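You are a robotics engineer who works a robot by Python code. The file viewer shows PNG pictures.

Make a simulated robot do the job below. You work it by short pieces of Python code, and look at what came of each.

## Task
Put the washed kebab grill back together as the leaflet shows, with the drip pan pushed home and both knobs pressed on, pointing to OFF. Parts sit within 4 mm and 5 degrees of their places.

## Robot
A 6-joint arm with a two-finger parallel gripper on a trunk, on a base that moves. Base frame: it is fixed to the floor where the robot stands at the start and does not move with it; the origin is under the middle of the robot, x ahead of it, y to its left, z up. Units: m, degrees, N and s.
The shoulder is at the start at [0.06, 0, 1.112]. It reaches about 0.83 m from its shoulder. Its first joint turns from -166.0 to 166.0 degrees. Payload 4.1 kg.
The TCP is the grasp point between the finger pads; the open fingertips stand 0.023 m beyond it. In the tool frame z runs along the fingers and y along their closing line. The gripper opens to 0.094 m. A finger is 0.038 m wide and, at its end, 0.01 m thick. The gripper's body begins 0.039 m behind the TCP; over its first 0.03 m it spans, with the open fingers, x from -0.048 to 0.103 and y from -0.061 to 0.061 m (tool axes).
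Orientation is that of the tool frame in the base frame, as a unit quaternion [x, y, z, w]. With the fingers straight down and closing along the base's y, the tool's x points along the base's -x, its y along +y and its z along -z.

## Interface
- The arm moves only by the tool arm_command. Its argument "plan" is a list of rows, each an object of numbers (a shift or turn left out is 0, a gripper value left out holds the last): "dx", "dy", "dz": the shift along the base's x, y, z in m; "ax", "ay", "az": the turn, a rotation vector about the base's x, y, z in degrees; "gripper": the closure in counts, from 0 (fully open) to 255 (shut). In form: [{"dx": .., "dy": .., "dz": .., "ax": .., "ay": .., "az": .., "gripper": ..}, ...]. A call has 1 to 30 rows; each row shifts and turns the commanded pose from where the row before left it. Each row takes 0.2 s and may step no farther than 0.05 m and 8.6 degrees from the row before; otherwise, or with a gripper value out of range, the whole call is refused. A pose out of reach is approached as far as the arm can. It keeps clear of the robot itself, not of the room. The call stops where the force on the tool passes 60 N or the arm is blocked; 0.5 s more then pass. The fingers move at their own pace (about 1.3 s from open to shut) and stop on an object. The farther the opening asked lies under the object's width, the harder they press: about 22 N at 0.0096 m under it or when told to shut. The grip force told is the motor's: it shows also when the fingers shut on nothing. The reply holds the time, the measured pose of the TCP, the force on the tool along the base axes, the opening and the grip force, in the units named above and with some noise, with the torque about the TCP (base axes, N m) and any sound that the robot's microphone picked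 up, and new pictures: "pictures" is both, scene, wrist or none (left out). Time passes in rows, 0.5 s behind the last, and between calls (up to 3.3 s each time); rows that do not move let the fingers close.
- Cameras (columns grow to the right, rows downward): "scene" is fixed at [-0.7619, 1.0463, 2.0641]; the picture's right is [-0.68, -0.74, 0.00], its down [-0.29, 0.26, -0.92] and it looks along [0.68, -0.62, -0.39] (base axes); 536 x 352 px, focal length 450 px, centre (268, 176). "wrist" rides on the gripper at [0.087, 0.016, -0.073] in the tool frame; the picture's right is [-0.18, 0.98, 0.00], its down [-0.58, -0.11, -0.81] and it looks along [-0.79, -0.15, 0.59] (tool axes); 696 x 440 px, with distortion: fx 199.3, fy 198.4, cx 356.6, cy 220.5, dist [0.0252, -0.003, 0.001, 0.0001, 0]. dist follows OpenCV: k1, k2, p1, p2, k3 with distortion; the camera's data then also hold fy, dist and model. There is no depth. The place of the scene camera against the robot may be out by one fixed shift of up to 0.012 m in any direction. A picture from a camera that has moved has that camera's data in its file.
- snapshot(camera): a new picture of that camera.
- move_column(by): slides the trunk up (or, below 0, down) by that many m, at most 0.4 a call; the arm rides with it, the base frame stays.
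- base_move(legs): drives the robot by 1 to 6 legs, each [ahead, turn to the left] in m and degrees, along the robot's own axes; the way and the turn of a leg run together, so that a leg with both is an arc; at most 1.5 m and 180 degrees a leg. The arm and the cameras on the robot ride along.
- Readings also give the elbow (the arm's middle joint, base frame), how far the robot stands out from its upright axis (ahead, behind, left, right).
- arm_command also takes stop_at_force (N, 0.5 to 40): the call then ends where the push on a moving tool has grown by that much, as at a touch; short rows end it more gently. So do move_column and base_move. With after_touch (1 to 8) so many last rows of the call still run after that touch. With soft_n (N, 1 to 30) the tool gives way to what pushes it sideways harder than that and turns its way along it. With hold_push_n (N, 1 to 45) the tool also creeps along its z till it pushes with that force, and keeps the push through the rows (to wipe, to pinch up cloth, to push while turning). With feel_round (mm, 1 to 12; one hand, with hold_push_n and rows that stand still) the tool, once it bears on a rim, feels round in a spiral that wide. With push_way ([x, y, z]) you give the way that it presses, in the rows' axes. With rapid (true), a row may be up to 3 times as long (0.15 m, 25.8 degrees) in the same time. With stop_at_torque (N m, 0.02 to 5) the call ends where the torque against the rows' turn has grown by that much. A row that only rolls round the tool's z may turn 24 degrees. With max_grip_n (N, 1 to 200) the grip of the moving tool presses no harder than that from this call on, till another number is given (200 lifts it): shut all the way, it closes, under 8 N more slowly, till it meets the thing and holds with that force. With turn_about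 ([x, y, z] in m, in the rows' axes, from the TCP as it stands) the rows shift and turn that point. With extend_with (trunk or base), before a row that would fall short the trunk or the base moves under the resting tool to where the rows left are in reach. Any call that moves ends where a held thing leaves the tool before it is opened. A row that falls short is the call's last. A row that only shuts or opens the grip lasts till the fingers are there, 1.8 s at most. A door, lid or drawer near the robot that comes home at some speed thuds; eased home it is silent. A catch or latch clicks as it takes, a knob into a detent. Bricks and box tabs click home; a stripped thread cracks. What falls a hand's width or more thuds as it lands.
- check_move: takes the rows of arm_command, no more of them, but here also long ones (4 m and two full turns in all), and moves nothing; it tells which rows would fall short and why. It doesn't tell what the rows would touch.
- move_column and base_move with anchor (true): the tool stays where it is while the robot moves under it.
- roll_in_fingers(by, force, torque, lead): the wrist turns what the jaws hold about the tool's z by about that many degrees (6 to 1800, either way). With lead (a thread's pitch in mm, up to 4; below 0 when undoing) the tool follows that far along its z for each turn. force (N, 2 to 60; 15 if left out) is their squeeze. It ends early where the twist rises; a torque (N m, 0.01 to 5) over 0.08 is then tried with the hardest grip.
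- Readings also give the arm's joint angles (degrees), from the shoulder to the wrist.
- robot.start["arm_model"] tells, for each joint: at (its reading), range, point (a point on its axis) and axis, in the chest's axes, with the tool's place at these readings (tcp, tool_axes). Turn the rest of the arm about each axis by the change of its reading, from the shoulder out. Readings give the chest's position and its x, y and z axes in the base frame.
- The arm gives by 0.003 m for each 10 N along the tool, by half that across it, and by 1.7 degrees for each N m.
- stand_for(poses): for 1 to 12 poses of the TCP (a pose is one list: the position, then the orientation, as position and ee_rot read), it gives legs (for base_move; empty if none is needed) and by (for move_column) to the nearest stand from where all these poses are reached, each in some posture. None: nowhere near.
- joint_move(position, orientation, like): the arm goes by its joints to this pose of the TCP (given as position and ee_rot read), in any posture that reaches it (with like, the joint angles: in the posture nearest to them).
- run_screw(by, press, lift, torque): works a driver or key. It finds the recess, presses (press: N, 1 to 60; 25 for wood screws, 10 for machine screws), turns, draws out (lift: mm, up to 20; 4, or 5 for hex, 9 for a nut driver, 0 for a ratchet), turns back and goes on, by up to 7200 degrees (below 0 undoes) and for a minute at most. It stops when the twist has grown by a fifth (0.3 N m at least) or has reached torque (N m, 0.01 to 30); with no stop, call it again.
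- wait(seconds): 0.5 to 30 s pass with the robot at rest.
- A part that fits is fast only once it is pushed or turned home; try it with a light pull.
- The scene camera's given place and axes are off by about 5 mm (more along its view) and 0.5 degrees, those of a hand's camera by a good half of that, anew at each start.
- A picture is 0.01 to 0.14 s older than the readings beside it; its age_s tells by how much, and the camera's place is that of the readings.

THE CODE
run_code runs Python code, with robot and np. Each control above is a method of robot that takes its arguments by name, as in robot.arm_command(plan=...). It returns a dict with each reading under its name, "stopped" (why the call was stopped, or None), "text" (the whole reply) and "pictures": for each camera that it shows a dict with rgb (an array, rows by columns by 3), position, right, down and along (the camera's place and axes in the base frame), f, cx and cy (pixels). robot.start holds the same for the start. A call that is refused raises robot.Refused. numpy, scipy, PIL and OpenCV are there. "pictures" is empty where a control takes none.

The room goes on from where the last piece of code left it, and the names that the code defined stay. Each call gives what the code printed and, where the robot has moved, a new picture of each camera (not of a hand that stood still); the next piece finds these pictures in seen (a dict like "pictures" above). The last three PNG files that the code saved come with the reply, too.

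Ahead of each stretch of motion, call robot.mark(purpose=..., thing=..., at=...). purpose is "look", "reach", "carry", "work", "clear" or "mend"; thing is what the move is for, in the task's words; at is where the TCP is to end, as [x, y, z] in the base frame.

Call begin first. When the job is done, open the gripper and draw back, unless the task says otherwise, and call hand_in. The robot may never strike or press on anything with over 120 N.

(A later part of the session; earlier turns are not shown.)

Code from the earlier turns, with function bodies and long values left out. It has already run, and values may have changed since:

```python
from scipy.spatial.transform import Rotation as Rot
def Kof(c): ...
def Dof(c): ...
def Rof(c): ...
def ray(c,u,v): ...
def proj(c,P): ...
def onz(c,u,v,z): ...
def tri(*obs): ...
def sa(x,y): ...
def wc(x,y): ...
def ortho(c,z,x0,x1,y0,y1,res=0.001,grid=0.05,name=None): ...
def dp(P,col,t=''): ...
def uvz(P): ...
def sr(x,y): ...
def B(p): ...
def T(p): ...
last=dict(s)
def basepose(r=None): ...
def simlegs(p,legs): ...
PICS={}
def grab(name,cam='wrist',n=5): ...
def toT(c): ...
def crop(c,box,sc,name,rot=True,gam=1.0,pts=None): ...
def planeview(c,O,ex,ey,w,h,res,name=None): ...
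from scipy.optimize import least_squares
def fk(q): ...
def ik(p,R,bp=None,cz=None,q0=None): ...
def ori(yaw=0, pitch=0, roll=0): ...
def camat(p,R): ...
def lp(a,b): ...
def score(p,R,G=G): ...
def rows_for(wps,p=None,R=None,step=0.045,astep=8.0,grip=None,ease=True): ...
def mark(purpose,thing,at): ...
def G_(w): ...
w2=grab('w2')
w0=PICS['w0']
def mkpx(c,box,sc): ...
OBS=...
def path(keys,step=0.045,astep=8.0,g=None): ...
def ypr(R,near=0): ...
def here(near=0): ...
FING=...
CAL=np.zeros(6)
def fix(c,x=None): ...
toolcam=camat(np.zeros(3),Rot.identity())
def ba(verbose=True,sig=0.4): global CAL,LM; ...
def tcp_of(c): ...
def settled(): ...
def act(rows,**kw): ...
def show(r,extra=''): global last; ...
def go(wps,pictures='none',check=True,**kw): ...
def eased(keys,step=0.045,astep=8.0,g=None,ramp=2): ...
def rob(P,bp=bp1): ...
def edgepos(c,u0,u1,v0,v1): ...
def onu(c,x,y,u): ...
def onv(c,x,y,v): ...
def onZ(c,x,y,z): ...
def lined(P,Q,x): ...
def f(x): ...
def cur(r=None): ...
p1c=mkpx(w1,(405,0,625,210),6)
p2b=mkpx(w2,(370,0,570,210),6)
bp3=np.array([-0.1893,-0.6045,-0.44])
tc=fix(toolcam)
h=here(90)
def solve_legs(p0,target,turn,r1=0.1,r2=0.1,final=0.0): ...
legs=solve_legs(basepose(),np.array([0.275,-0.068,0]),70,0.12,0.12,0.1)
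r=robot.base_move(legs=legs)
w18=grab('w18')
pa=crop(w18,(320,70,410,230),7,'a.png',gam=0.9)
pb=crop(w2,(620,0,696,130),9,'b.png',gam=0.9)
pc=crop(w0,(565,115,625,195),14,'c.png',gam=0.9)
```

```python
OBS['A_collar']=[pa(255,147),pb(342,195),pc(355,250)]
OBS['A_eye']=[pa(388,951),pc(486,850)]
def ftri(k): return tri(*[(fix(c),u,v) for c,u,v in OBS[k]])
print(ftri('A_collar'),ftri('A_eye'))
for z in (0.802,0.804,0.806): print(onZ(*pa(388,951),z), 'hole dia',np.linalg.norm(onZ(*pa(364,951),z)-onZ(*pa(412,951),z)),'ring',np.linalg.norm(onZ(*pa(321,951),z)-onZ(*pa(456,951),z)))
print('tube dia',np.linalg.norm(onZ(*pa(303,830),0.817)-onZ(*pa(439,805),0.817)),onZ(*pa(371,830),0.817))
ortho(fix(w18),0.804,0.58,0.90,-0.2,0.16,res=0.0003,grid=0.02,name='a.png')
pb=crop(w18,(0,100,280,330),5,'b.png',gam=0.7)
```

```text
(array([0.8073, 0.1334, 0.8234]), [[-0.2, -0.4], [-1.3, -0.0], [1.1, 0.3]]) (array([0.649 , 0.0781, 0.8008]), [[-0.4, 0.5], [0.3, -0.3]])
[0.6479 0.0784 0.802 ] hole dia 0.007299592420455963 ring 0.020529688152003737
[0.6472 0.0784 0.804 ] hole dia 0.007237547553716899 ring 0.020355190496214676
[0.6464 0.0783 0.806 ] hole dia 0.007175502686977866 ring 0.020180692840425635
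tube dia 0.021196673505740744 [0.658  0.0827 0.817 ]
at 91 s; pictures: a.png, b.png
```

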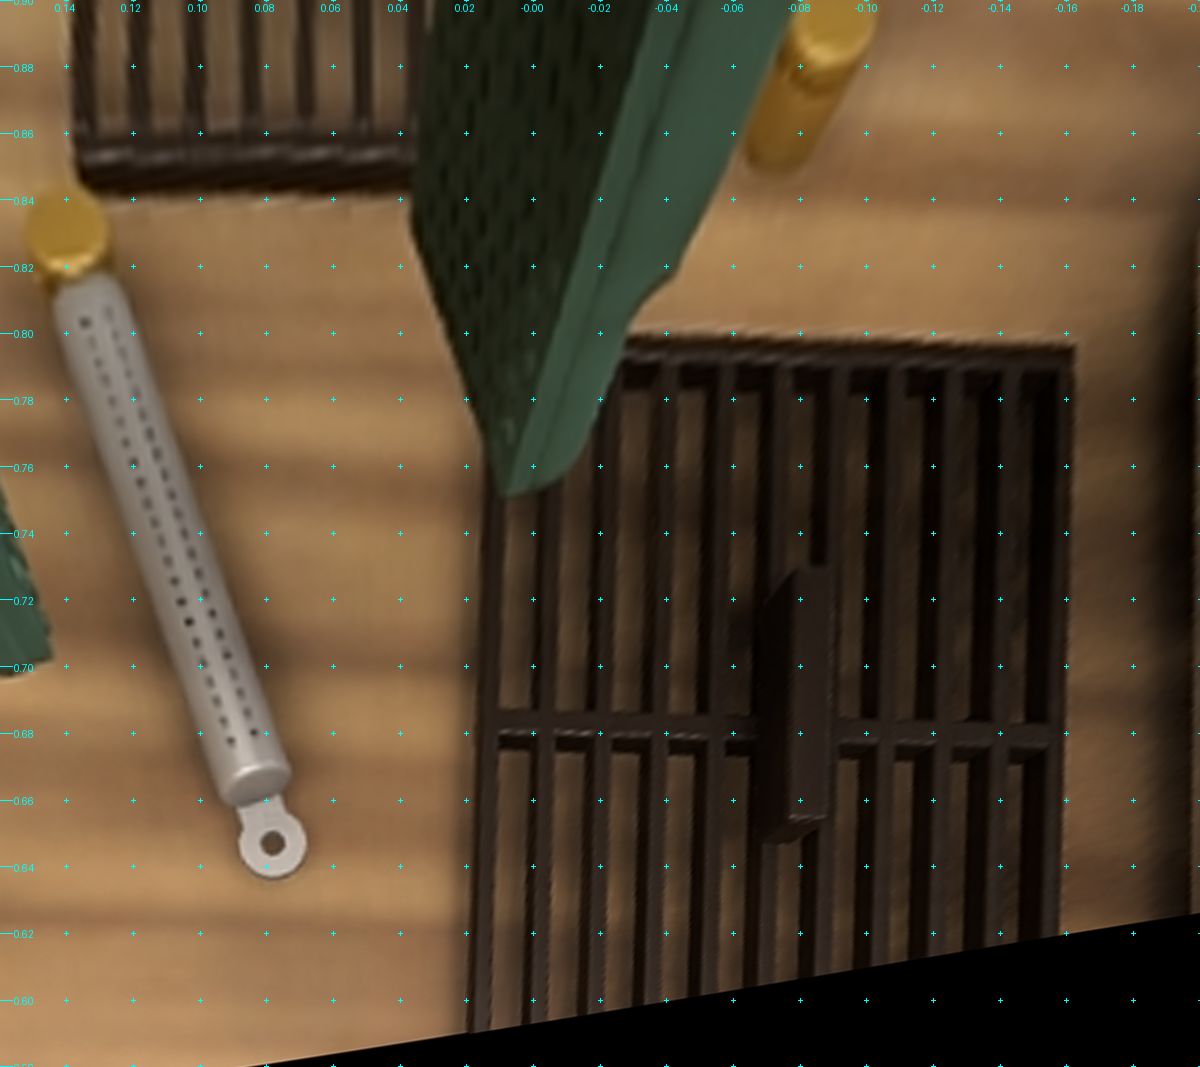

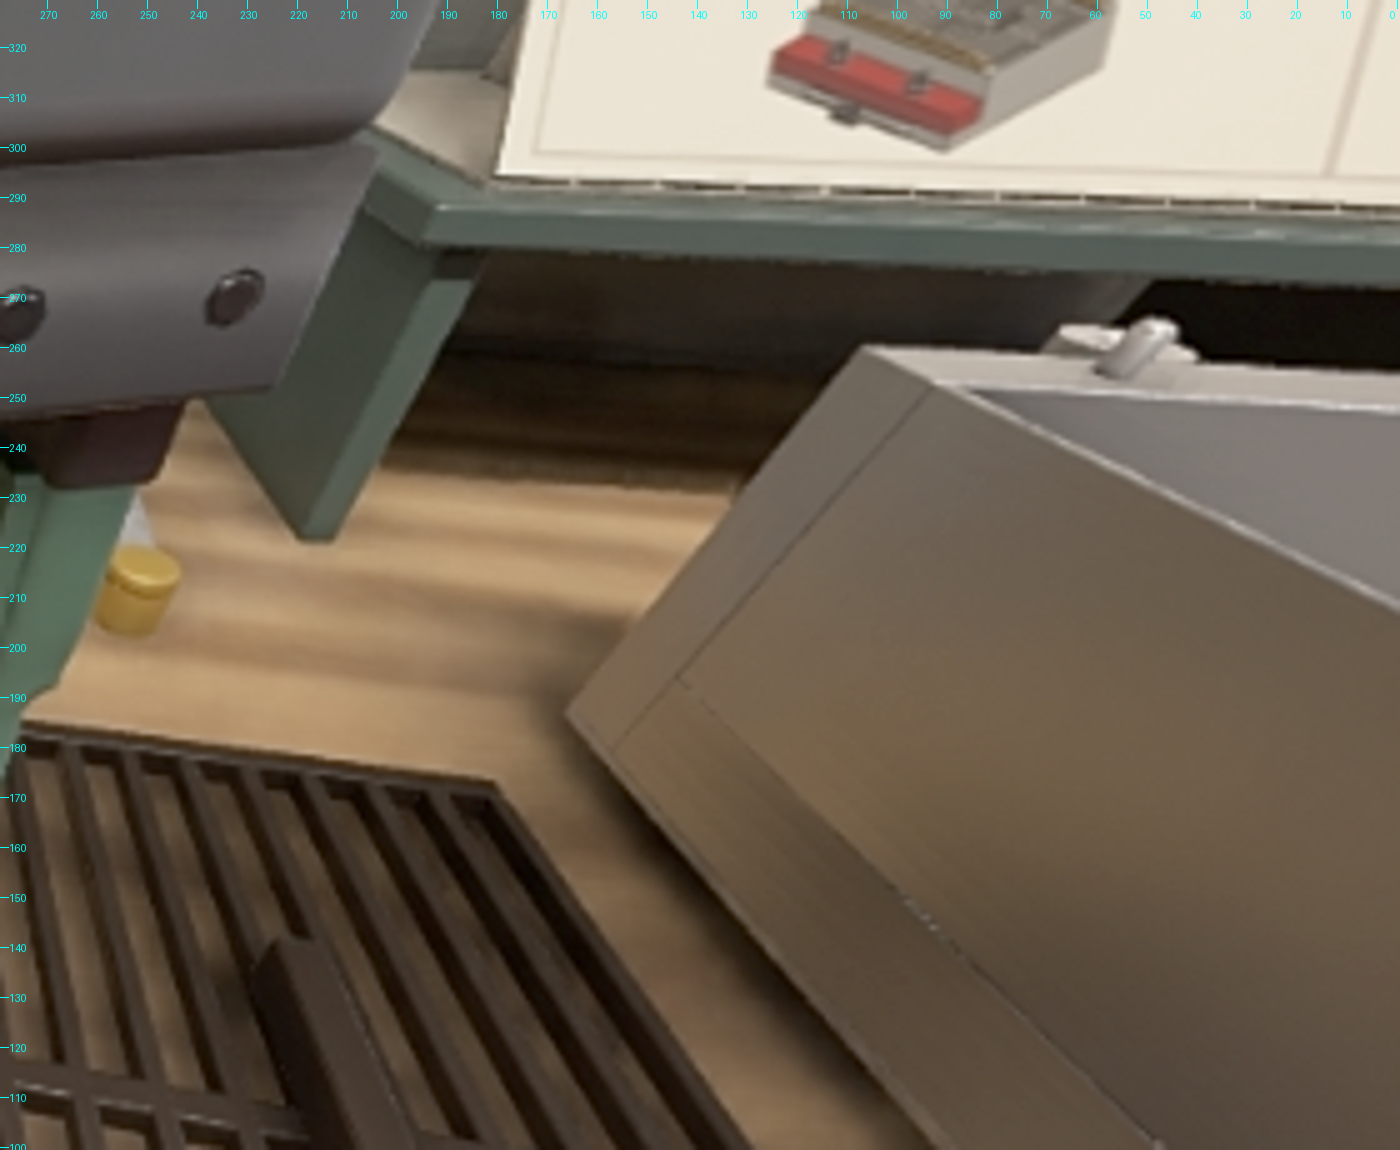

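```python
OBS['rimBL'].append(pb(864,346)); OBS['rimpinBL']=[pb(1162,323),p1c(286,178)]
OBS['B_collar']=[pb(147,567),p2b(326,337)]
OBS['shelfFL']=[pb(437,206),p1c(230,35)]
print(ftri('rimBL'),ftri('rimpinBL'),ftri('B_collar'),ftri('shelfFL'))
def dirv(a): return np.array([np.cos(np.radians(a)),np.sin(np.radians(a)),0])
eyeA=np.array([0.6475,0.0784,0]); gA=eyeA+0.064*dirv(19.0)
go(eased([here(),[gA[0]-0.008,gA[1]-0.003,0.89,19,-7,0],[gA[0],gA[1],0.85,19,-8,0]],g=G_(0.045),step=0.035,ramp=1))
w19=grab('w19'); p,R=cur(); print(p,ypr(R))
pa=crop(w19,(270,0,420,250),5,'a.png',gam=0.9)
```

```text
(array([ 0.8218, -0.1913,  0.9342]), [[-0.4, 0.2], [0.6, 0.1], [0.2, -0.6]]) (array([ 0.8128, -0.2319,  0.9463]), [[-0.0, -0.7], [0.1, 0.3]]) (array([ 0.8647, -0.0771,  0.8235]), [[0.0, 0.2], [-0.1, -0.1]]) (array([ 0.9173, -0.1435,  0.9358]), [[-0.0, -0.9], [0.4, 0.5]])
t 92.4 uvz [0.7097 0.0994 0.8498] ypr [18.75 -7.65 -0.25] F [-0.   0.3  0.2] M [-0.   -0.01  0.01] open 0.0448 gf 0.0 q [-22.3, 45.6, 0.0, 105.9, 0.7, 36.2, 4.0] cz 1.1115 stop None 
[0.7078 0.0979 0.8493] [np.float64(18.88113646465225), np.float64(-7.775655250586381), np.float64(-0.17448502825796833)]
at 92 s; pictures: scene, wrist, a.png
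```

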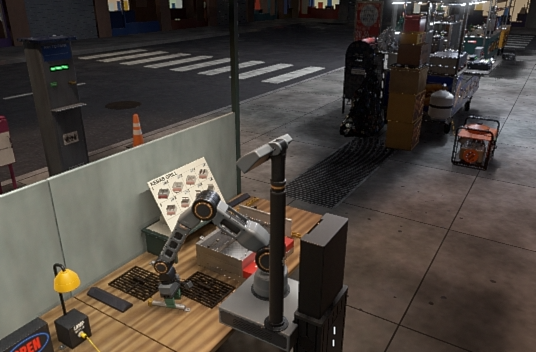

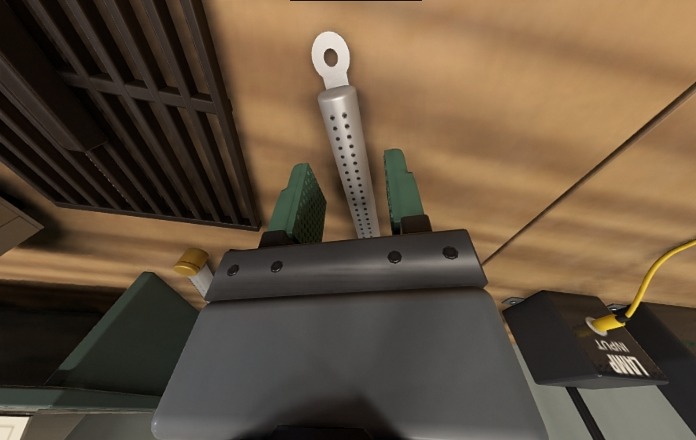

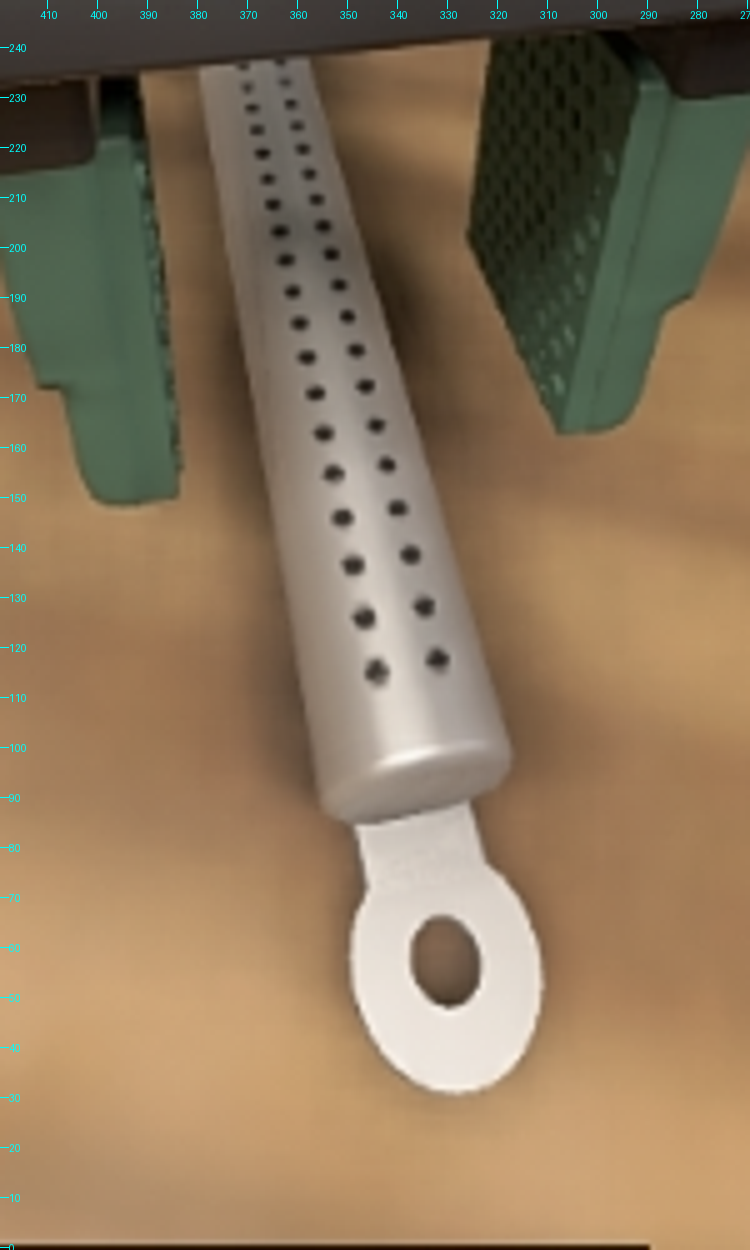

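```python
OBS['A_eye'].append(pa(446,961)); p18a=mkpx(w18,(320,70,410,230),7)
OBS['A_h1L']=[pa(376,672),p18a(340,741)]; OBS['A_h1R']=[pa(437,660),p18a(383,732)]
print(ftri('A_eye'),ftri('A_h1L'),ftri('A_h1R'))
m1=(onZ(*pa(376,672),0.8215)+onZ(*pa(437,660),0.8215))/2; m2=(onZ(*pa(252,108),0.8215)+onZ(*pa(290,104),0.8215))/2; e=onZ(*pa(446,961),0.803)
print(e,m1,m2,np.degrees(np.arctan2(*(m2-m1)[1::-1])))
ang=np.degrees(np.arctan2(*(m2-m1)[1::-1]))
gA=m1+dirv(ang)*(0.064-(m1-e)@dirv(ang)); gA[2]=0.8272; print(gA)
go([(gA,ori(ang,-8))],step=0.008)
p,R=cur(); print(p,ypr(R))
act([dict(g=255)])
w20=grab('w20'); pgA,RgA=tcp_of(w20); print(pgA,ypr(RgA))
pa=crop(w20,(270,0,420,250),5,'a.png',gam=0.9)
```

```text
(array([0.6478, 0.0775, 0.802 ]), [[-0.9, -0.3], [0.5, -0.3], [0.4, 1.5]]) (array([0.6654, 0.0886, 0.8276]), [[0.3, -0.2], [-0.1, 0.1]]) (array([0.6674, 0.0823, 0.8282]), [[0.1, -0.1], [-0.0, 0.0]])
[0.6471 0.0774 0.803 ] [0.6687 0.0849 0.8215] [0.7574 0.116  0.8215] 19.306332539204767
[0.7075 0.0985 0.8272]
t 93.5 uvz [0.7088 0.0999 0.8287] ypr [19.24 -8.16  0.07] F [ 0.3 -0.3 -0.3] M [-0.01 -0.02 -0.01] open 0.0448 gf 0.0 q [-22.2, 49.0, 0.0, 104.6, 1.2, 34.5, 3.0] cz 1.1115 stop None 
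[0.7075 0.0992 0.8276] [np.float64(19.22856347715895), np.float64(-8.165802953095351), np.float64(0.20684263644721135)]
t 94.6 uvz [0.7088 0.1001 0.8286] ypr [19.24 -8.16  0.07] F [-0.6 -0.   0.4] M [0.04 0.01 0.02] open 0.0208 gf 22.4 q [-22.3, 49.0, 0.0, 104.5, 1.1, 34.5, 3.1] cz 1.1115 stop None 
   >> mean force: [0.1, -0.27, 0.1]
[0.7079 0.0992 0.828 ] [np.float64(19.274408179054646), np.float64(-8.192594589844822), np.float64(0.11400638896603506)]
at 95 s; pictures: scene, wrist, a.png
```

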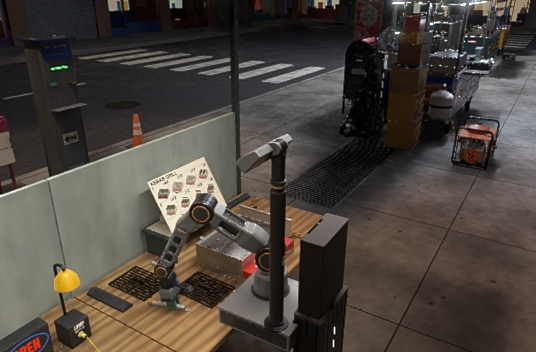

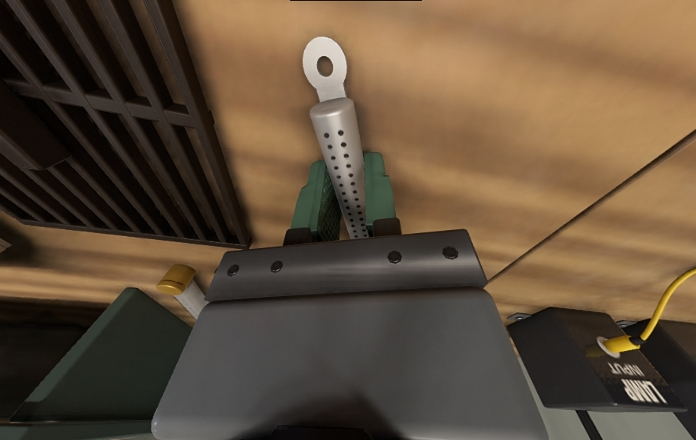

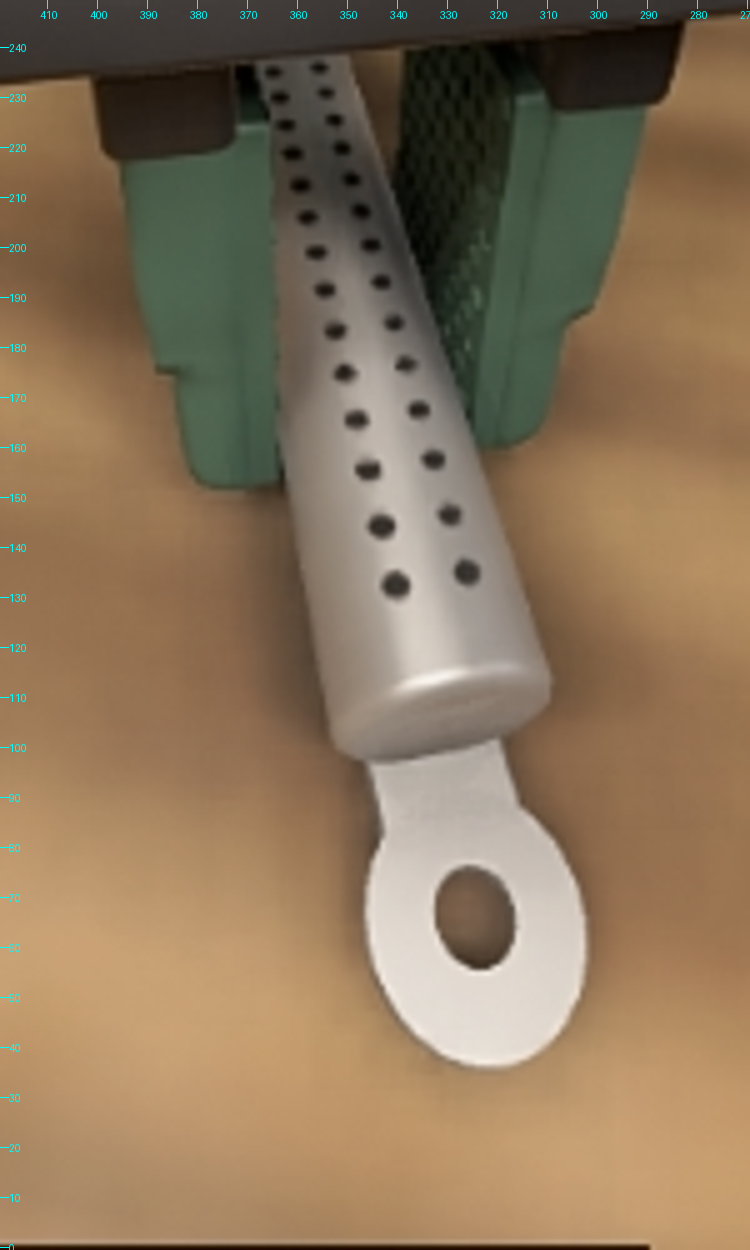

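```python
eyeT=RgA.inv().apply(onZ(*pa(475,917),0.803)-pgA); print('eye in tool',eyeT)
mark('carry','burner',[0.706,-0.451,0.882])
h=here(19)
wp=eased([h,[0.708,0.095,0.90,8,-8,0],[0.71,0.0,0.99,-40,-8,0],[0.715,-0.2,1.01,-115,-8,0],[0.72,-0.372,1.0,-180.5,-8,0]],ramp=1)
print(len(wp),ik(*wp[-1][:2],q0=[40,30,0,100,0,50,130]))
go(wp)
w21=grab('w21')
pa=crop(w21,(200,0,520,250),4.5,'a.png',gam=0.9)
```

```text
eye in tool [0.0596 0.     0.0339]
27 (array([ 40.6,  31.2,   0. ,  97.9,   7.1,  44.9, 136.2]), 0.0)
t 100.5 uvz [ 0.721  -0.3721  1.0002] ypr [179.57  -8.21   0.08] F [ 0.1  1.  -2.1] M [-0.01 -0.08  0.05] open 0.0208 gf 21.8 q [40.6, 31.1, 0.0, 98.0, 7.3, 44.6, 136.0] cz 1.1115 stop None
at 100 s; pictures: scene, wrist, a.png
```

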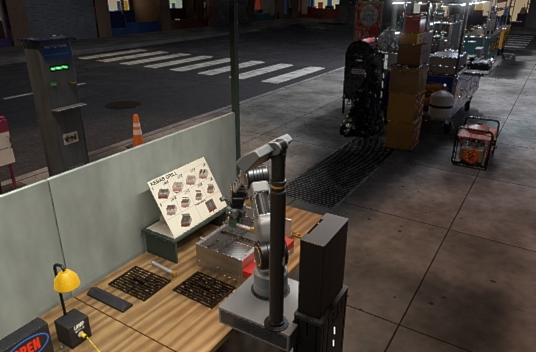

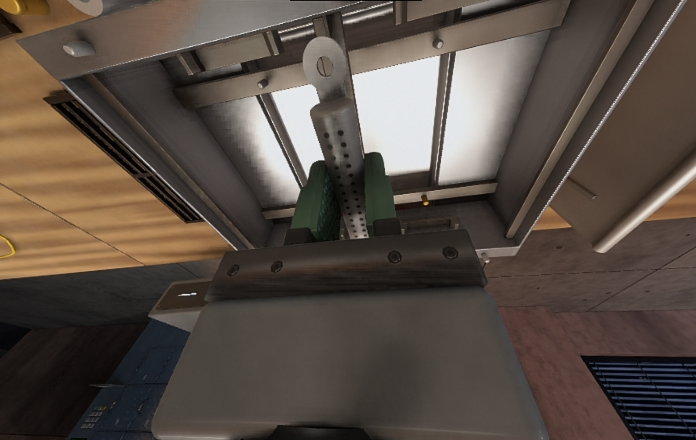

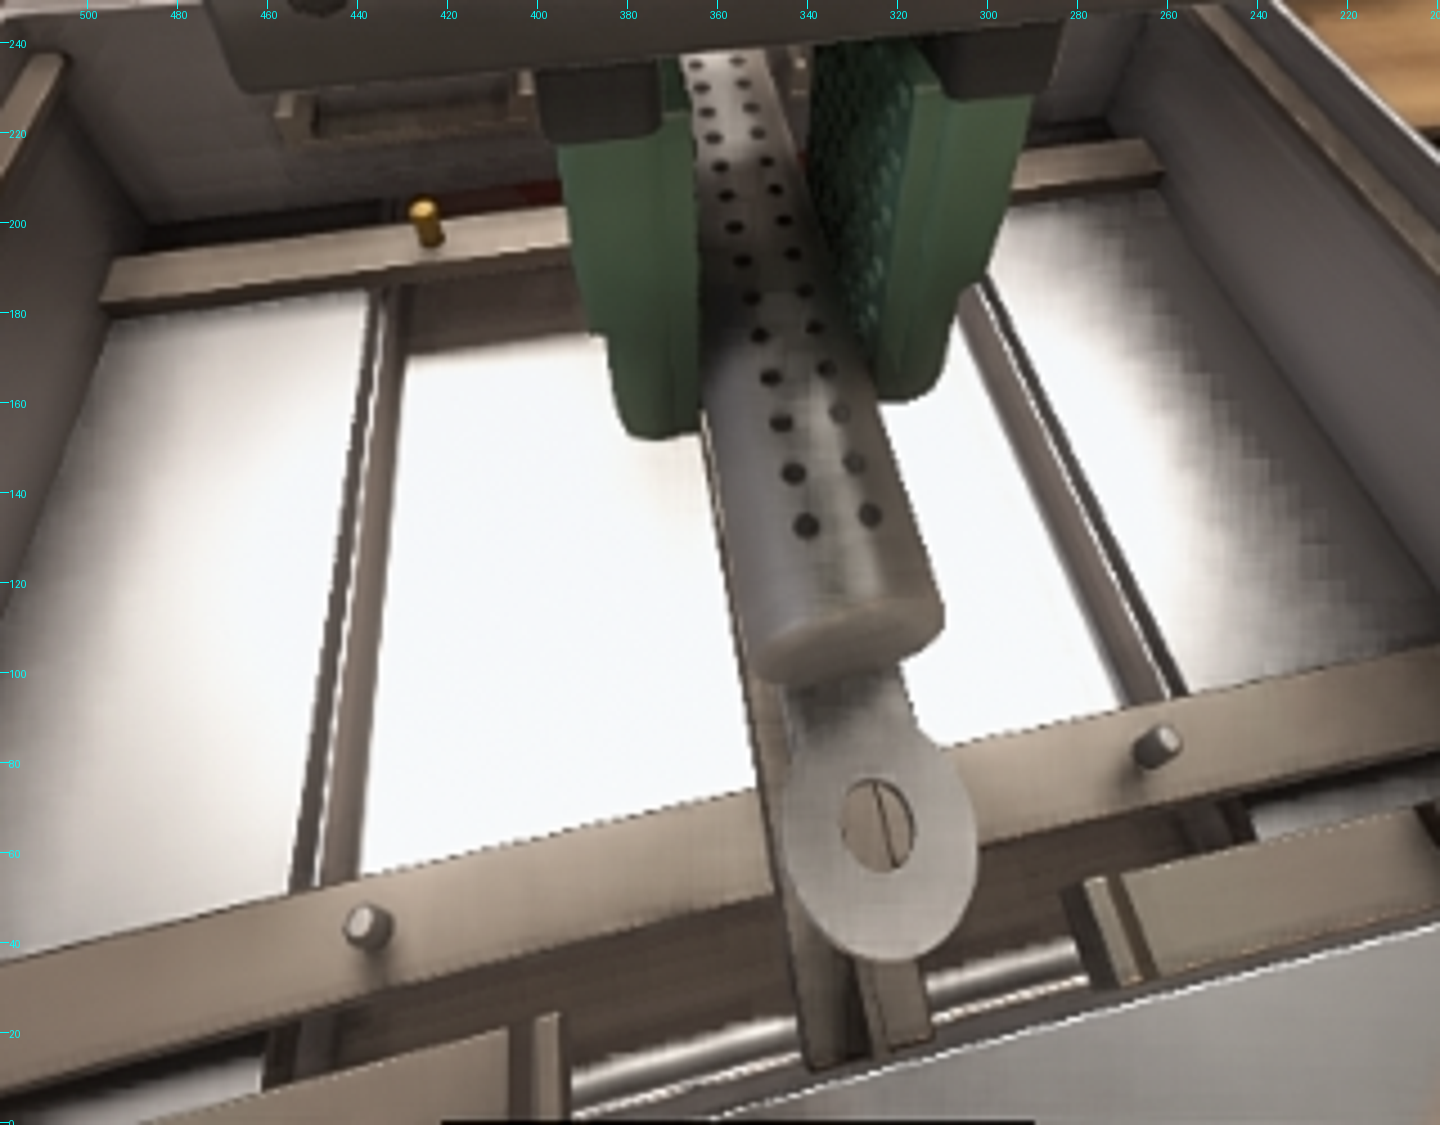

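```python
p21w=pa
pa=crop(w21,(390,0,580,130),8,'a.png',gam=0.9)
pb=crop(w21,(390,180,540,290),10,'b.png',gam=0.7)
pc=crop(w21,(0,0,300,130),5,'c.png',gam=0.7)
```

```text
at 100 s; pictures: a.png, b.png, c.png
```

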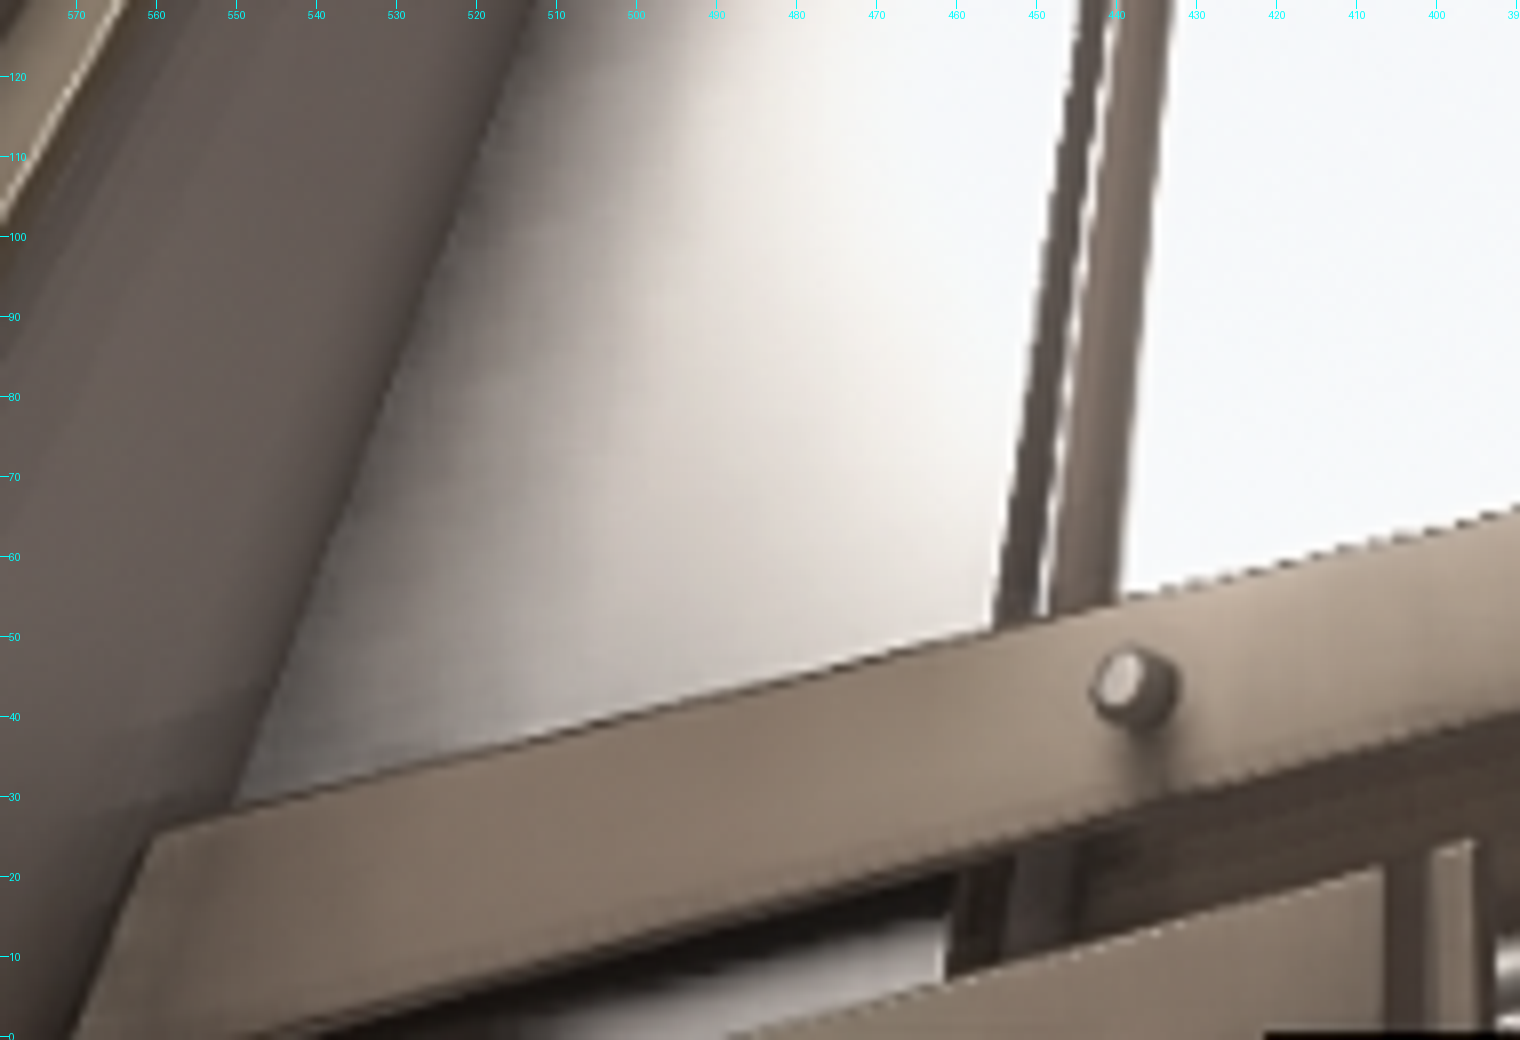

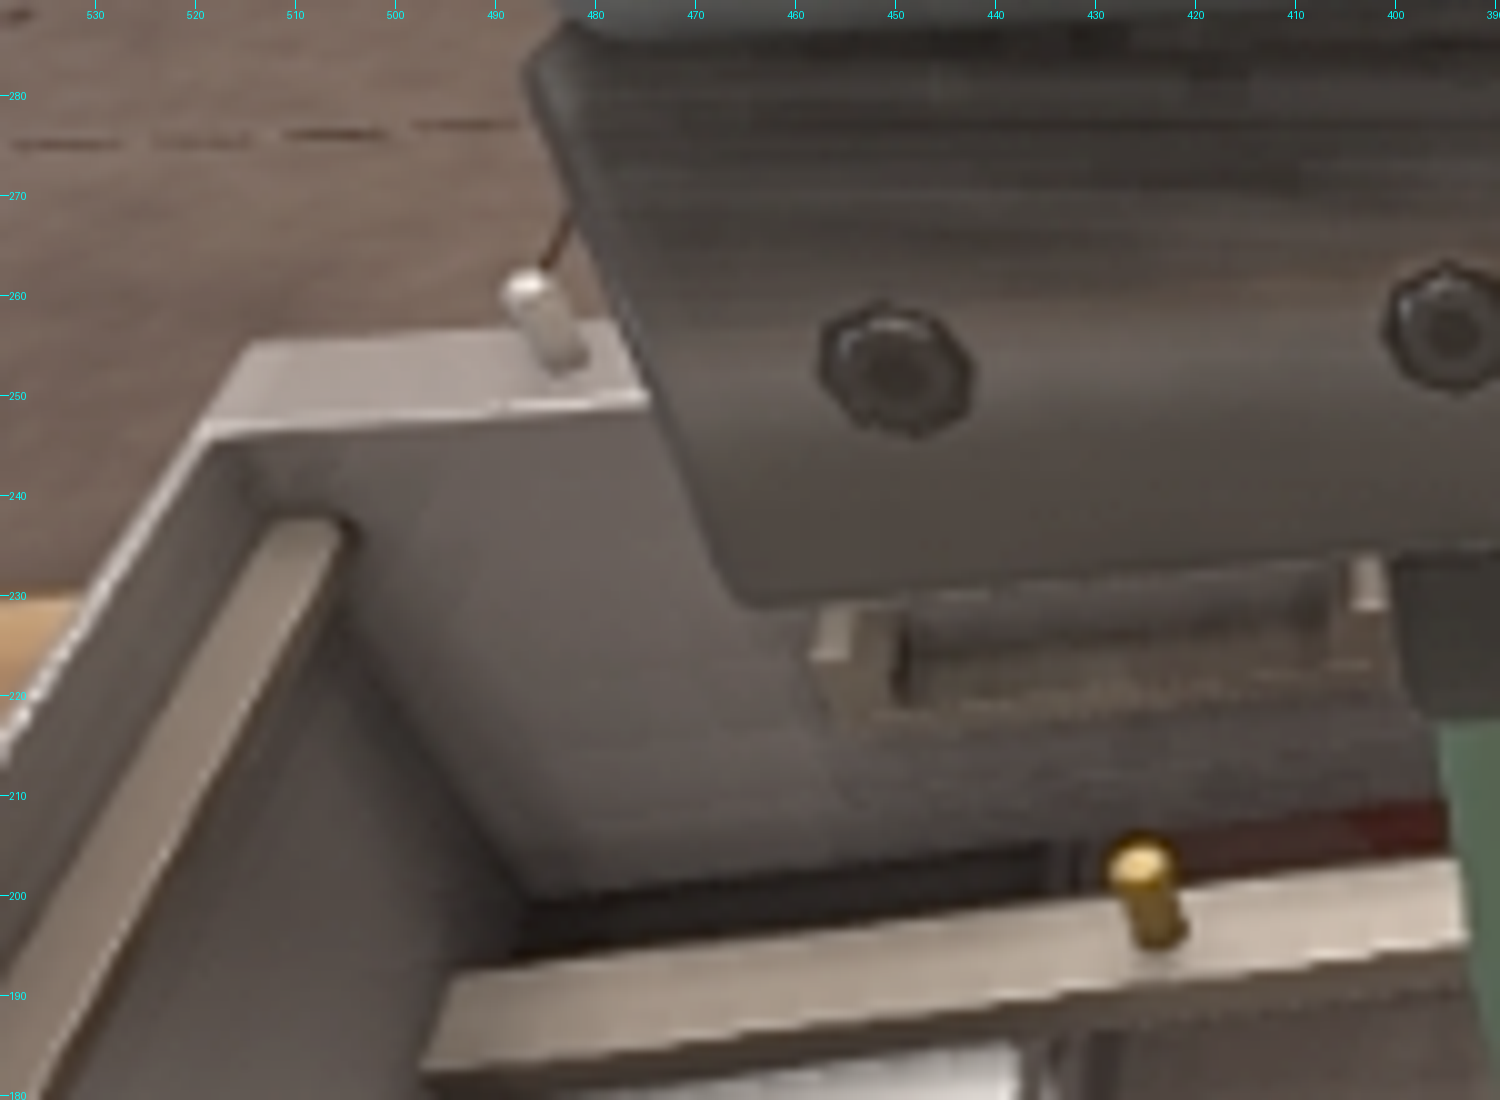

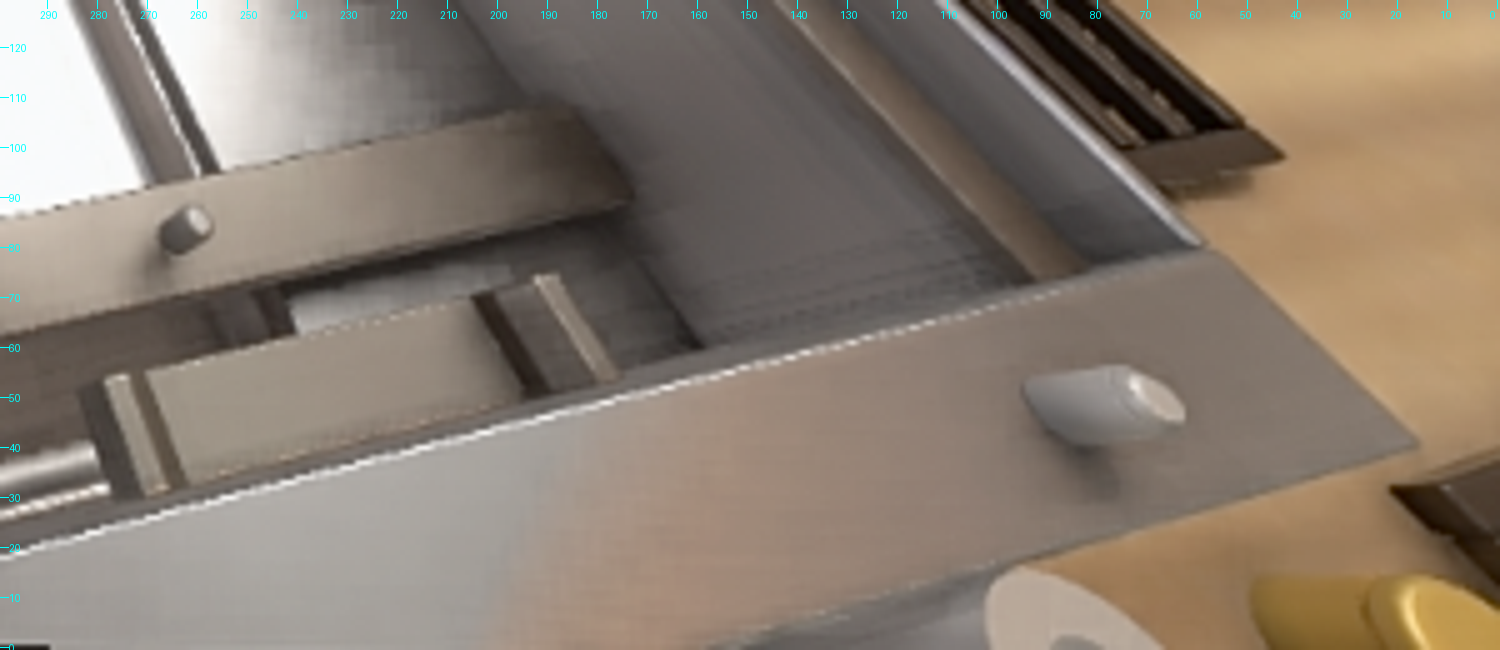

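```python
OBS['bpinRtop'].append(pa(1121,680)); OBS['bpinLtop'].append(pc(196,221)); OBS['jetRtop'].append(pb(1140,863)); OBS['pinFRtop'].append(pb(526,282))
OBS['rimFR'].append(pb(250,343)); OBS['rimFRin'].append(pb(200,437)); OBS['rimBL'].append(pc(1422,445)); OBS['rimpinBL'].append(pc(1154,400)); OBS['rimBLin'].append(pc(1208,248))
OBS['barBL'].append(pc(575,100))
OBS.pop('panNearL'); OBS.pop('panNearR')
for k,c in PICS.items(): c['name']=k
def ba(verbose=None,sig=0.35,st=0.0004,sr=0.04):
    global CAL,LM
    names=[k for k,o in OBS.items() if len(o)>1]
    cams=list({id(c):c for k in names for c,u,v in OBS[k]}.values()); ci={id(c):i for i,c in enumerate(cams)}; nc=len(cams)
    X0=np.array([tri(*[(fix(c),u,v) for c,u,v in OBS[k]])[0] for k in names])
    per=[[] for c in cams]
    for j,k in enumerate(names):
        for c,u,v in OBS[k]: per[ci[id(c)]].append((j,u,v))
    per=[np.array(p) for p in per]
    def f(x):
        cal=x[:6]; res=[cal[:3]/0.003,cal[3:]/np.radians(0.3)]
        xn,zn,xf,xt,zt_,dy=x[6:12]
        res.append([(xn-.019)/.002,(zn-.023)/.0005,(xf+xn)/.001,(xt-.019)/.003,dy/.001])
        tc=fix(toolcam,cal)
        for op,sd,kind,uv in FING:
            P={'tipN':[xn,sd*(op/2+dy),zn],'tipF':[xf,sd*(op/2+dy),zn],'topN':[xt,sd*(op/2+dy),zt_]}[kind]
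            res.append((proj(tc,P)[0]-uv)/(1.0 if kind=='tipF' else 0.6))
        D=x[12:12+6*nc].reshape(-1,6); X=x[12+6*nc:].reshape(-1,3)
        res+= [D[:,:3].ravel()/st,D[:,3:].ravel()/np.radians(sr)]
        for c,d,p in zip(cams,D,per): res.append(((proj(fix(c,cal+d),X[p[:,0].astype(int)])-p[:,1:])/sig).ravel())
        return np.concatenate(res)
    sol=least_squares(f,np.r_[CAL,.019,.023,-.019,.019,-.02,0,np.zeros(6*nc),X0.ravel()],loss='soft_l1',x_scale=0.001,max_nfev=40)
    CAL=sol.x[:6].copy(); LM=dict(zip(names,sol.x[12+6*nc:].reshape(-1,3)))
    cov=np.linalg.inv(sol.jac.T@sol.jac); sd=np.sqrt(np.diag(cov)); SD=dict(zip(names,sd[12+6*nc:].reshape(-1,3)))
    print('cam in tool',fix(toolcam)['position'],'dt',CAL[:3]*1000,'+-',sd[:3]*1000,'drot',np.degrees(CAL[3:]),'fing',sol.x[6:12],'rms',np.sqrt(np.mean(sol.fun**2)))
    for k in (names if verbose is True else verbose or []): print(k,LM[k],(SD[k]*1000).round(1),[(c['name'],np.round(proj(fix(c),LM[k])[0]-[u,v],1).tolist()) for c,u,v in OBS[k]])
ba(True)
```

```text
cam in tool [ 0.0891  0.0205 -0.0785] dt [ 3.436   2.5111 -5.3247] +- [0.2223 0.6984 0.7184] drot [-0.0597 -0.0644 -0.0555] fing [ 0.0181  0.0231 -0.0176  0.0178 -0.0277  0.001 ] rms 0.6744498983252897
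rimFR [ 0.5448 -0.5473  0.9345] [0.4 0.5 1.1] [('w2', [-0.2, -0.2]), ('w1', [0.4, -0.1]), ('w0', [-0.2, 0.1]), ('w21', [0.7, 0.1])]
rimFRin [ 0.5642 -0.5467  0.9341] [0.4 0.5 1.1] [('w2', [0.1, -0.4]), ('w1', [0.1, 0.1]), ('w21', [0.8, 0.2])]
rimBR [ 0.8146 -0.5498  0.9342] [1.7 0.7 2.1] [('w2', [-0.2, -0.6]), ('w1', [0.1, 0.6])]
rimBL [ 0.8219 -0.191   0.9343] [0.4 0.7 1.1] [('w2', [-0.8, 0.3]), ('w1', [-0.4, 0.2]), ('w18', [0.2, -0.2]), ('w21', [0.3, 0.7])]
rimBLin [ 0.8025 -0.1908  0.9334] [0.4 0.9 1.2] [('w2', [-0.6, -0.7]), ('w1', [0.2, 0.3]), ('w21', [0.3, 0.3])]
pinFRtop [ 0.5548 -0.5077  0.9459] [0.4 0.5 1.2] [('w2', [-1.0, -0.0]), ('w1', [0.6, -0.1]), ('w0', [0.1, 0.5]), ('w21', [0.4, -0.3])]
jetRtop [ 0.5978 -0.448   0.8724] [0.4 0.5 1.3] [('w2', [-0.3, -0.2]), ('w1', [0.4, 0.1]), ('w21', [0.5, -0.1])]
jetLtop [ 0.5989 -0.2882  0.8723] [0.6 0.9 1.7] [('w2', [-0.4, -0.3]), ('w1', [0.2, 0.4])]
bpinRtop [ 0.7675 -0.4501  0.8697] [0.4 0.5 1.3] [('w2', [-0.2, -0.1]), ('w1', [0.1, 0.1]), ('w0', [0.2, -0.1]), ('w21', [0.5, -0.1])]
bpinLtop [ 0.7694 -0.2905  0.8703] [0.4 0.7 1.4] [('w2', [-0.6, -0.1]), ('w1', [0.1, -0.1]), ('w21', [0.1, 0.1])]
barBL [ 0.7614 -0.1907  0.8537] [0.5 1.2 1.6] [('w2', [1.3, 0.1]), ('w1', [0.4, 0.3]), ('w21', [0.9, -0.0])]
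midribB [ 0.7959 -0.3715  0.9284] [1.6 0.8 2.1] [('w2', [-0.3, 0.3]), ('w1', [0.1, -0.6])]
redBR [ 0.5435 -0.5464  0.8842] [0.5 0.5 1.4] [('w2', [-0.1, -0.3]), ('w1', [0.2, 0.0]), ('w0', [-0.3, 0.4])]
panFarL [ 0.8235 -0.7868  0.8221] [1.9 1.7 2.7] [('w1', [0.1, -0.1]), ('w2', [-0.2, -0.0])]
panHandle [ 0.8477 -0.8833  0.8196] [2.2 2.3 2.9] [('w1', [0.0, 0.0]), ('w2', [-0.2, -0.2])]
guardTopNear [ 0.5433 -0.6382  0.9348] [0.5 0.6 1.4] [('w1', [0.3, 0.5]), ('w2', [-0.3, -0.5]), ('w0', [-0.3, -0.2])]
guardBotNear [ 0.5428 -0.6318  0.8344] [0.6 0.7 1.6] [('w1', [0.0, -0.1]), ('w2', [-0.3, -0.3]), ('w0', [0.4, 0.3])]
strip1holeFar [ 0.7855 -0.7076  0.8103] [0.5 0.7 1.7] [('w1', [0.1, 0.1]), ('w4', [-0.4, -0.2])]
strip1holeNear [ 0.5048 -0.7058  0.8111] [0.6 0.7 1.4] [('w1', [-0.1, -0.0]), ('w4', [-0.5, -0.1])]
tableFR [ 0.4159 -1.0127  0.7988] [1.5 1.1 1.6] [('w4', [-0.4, -0.2]), ('w0', [-0.2, 0.4])]
redFLtop [ 0.4815 -0.1885  0.8823] [1.3 0.8 1.2] [('w13', [0.2, -0.1]), ('w0', [0.1, 0.4]), ('w14', [0.0, 0.1])]
redFLbot [ 0.4827 -0.1875  0.8444] [1.3 0.9 1.3] [('w13', [0.1, -0.0]), ('w0', [0.3, -0.1]), ('w14', [-0.3, 0.0])]
bodyFLbot [ 0.481  -0.1887  0.8103] [1.7 1.1 1.5] [('w13', [0.5, -0.4]), ('w0', [-0.0, 0.7]), ('w14', [-0.3, 0.6])]
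rimFL [ 0.5505 -0.1879  0.9334] [1.6 0.9 1.2] [('w13', [0.6, -0.4]), ('w0', [0.3, -0.2]), ('w14', [-0.8, 0.4])]
redBL [ 0.5507 -0.1884  0.8825] [1.5 0.9 1.3] [('w13', [0.5, -0.2]), ('w0', [0.2, -0.1]), ('w14', [-0.6, 0.2])]
A_collar [0.8053 0.1332 0.8257] [1.3 0.9 1.4] [('w18', [-0.2, -0.0]), ('w2', [-1.0, -0.4]), ('w0', [0.8, 0.4])]
A_eye [0.6466 0.078  0.8046] [0.5 0.5 1.5] [('w18', [-0.6, -0.0]), ('w0', [0.4, 0.0]), ('w19', [0.8, 0.0])]
rimpinBL [ 0.8119 -0.2307  0.9463] [0.4 0.6 1.1] [('w18', [-0.1, -0.5]), ('w1', [0.0, -0.0]), ('w21', [0.2, 0.3])]
B_collar [ 0.8637 -0.0767  0.8235] [1.1 0.7 1.3] [('w18', [-0.1, 0.1]), ('w2', [-0.5, -0.4])]
shelfFL [ 0.9165 -0.1427  0.9364] [0.9 0.7 1.2] [('w18', [-0.1, -0.3]), ('w1', [0.2, 0.4])]
A_h1L [0.6661 0.0887 0.8255] [1.2 0.5 3. ] [('w19', [0.7, -0.0]), ('w18', [-0.4, -0.0])]
A_h1R [0.6681 0.0825 0.8262] [1.2 0.5 2.8] [('w19', [0.7, 0.0]), ('w18', [-0.3, -0.1])]
at 100 s; pictures: none, as the robot has not moved
```

```python
GY=-0.7; gu=dirv(GY); gv=dirv(GY+90)
p20a=mkpx(w20,(270,0,420,250),5)
eyeW=onZ(*p20a(475,917),0.8035); eyeT=RgA.inv().apply(eyeW-pgA); print(eyeW,eyeT)
Rp=Rot.from_euler('z',(-180+GY)-19.3,degrees=True)*RgA; print(ypr(Rp,-180))
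pin=LM['bpinRtop']; tgt=np.array([pin[0],pin[1],0.883])-Rp.apply(eyeT); print(tgt)
a=ypr(Rp,-180)
go(eased([here(-180),[tgt[0],tgt[1]+0.008,0.965]+a,list(tgt)+a],step=0.03,ramp=1))
w22=grab('w22'); p,R=tcp_of(w22); print(p,ypr(R,-180),'eye',p+R.apply(eyeT))
pa=crop(w22,(270,0,420,150),8,'a.png',gam=0.9,pts=[pin,p+R.apply(eyeT)])
```

```text
[0.6474 0.0782 0.8035] [0.0599 0.0001 0.0334]
[np.float64(-180.72559182094534), np.float64(-8.192594589844822), np.float64(0.11400638896603028)]
[ 0.7035 -0.4491  0.9075]
t 102.4 uvz [ 0.7049 -0.4509  0.9087] ypr [179.33  -7.85   0.13] F [ 0.3  0.1 -2.5] M [-0.01 -0.05 -0.01] open 0.0208 gf 21.8 q [48.3, 47.6, 0.0, 87.1, 8.7, 40.3, 127.3] cz 1.1115 stop None 
[ 0.7042 -0.4495  0.9088] [np.float64(-180.83507476255858), np.float64(-7.7585600161773), np.float64(0.07194935134622456)] eye [ 0.768  -0.4506  0.8838]
at 102 s; pictures: scene, wrist, a.png
```

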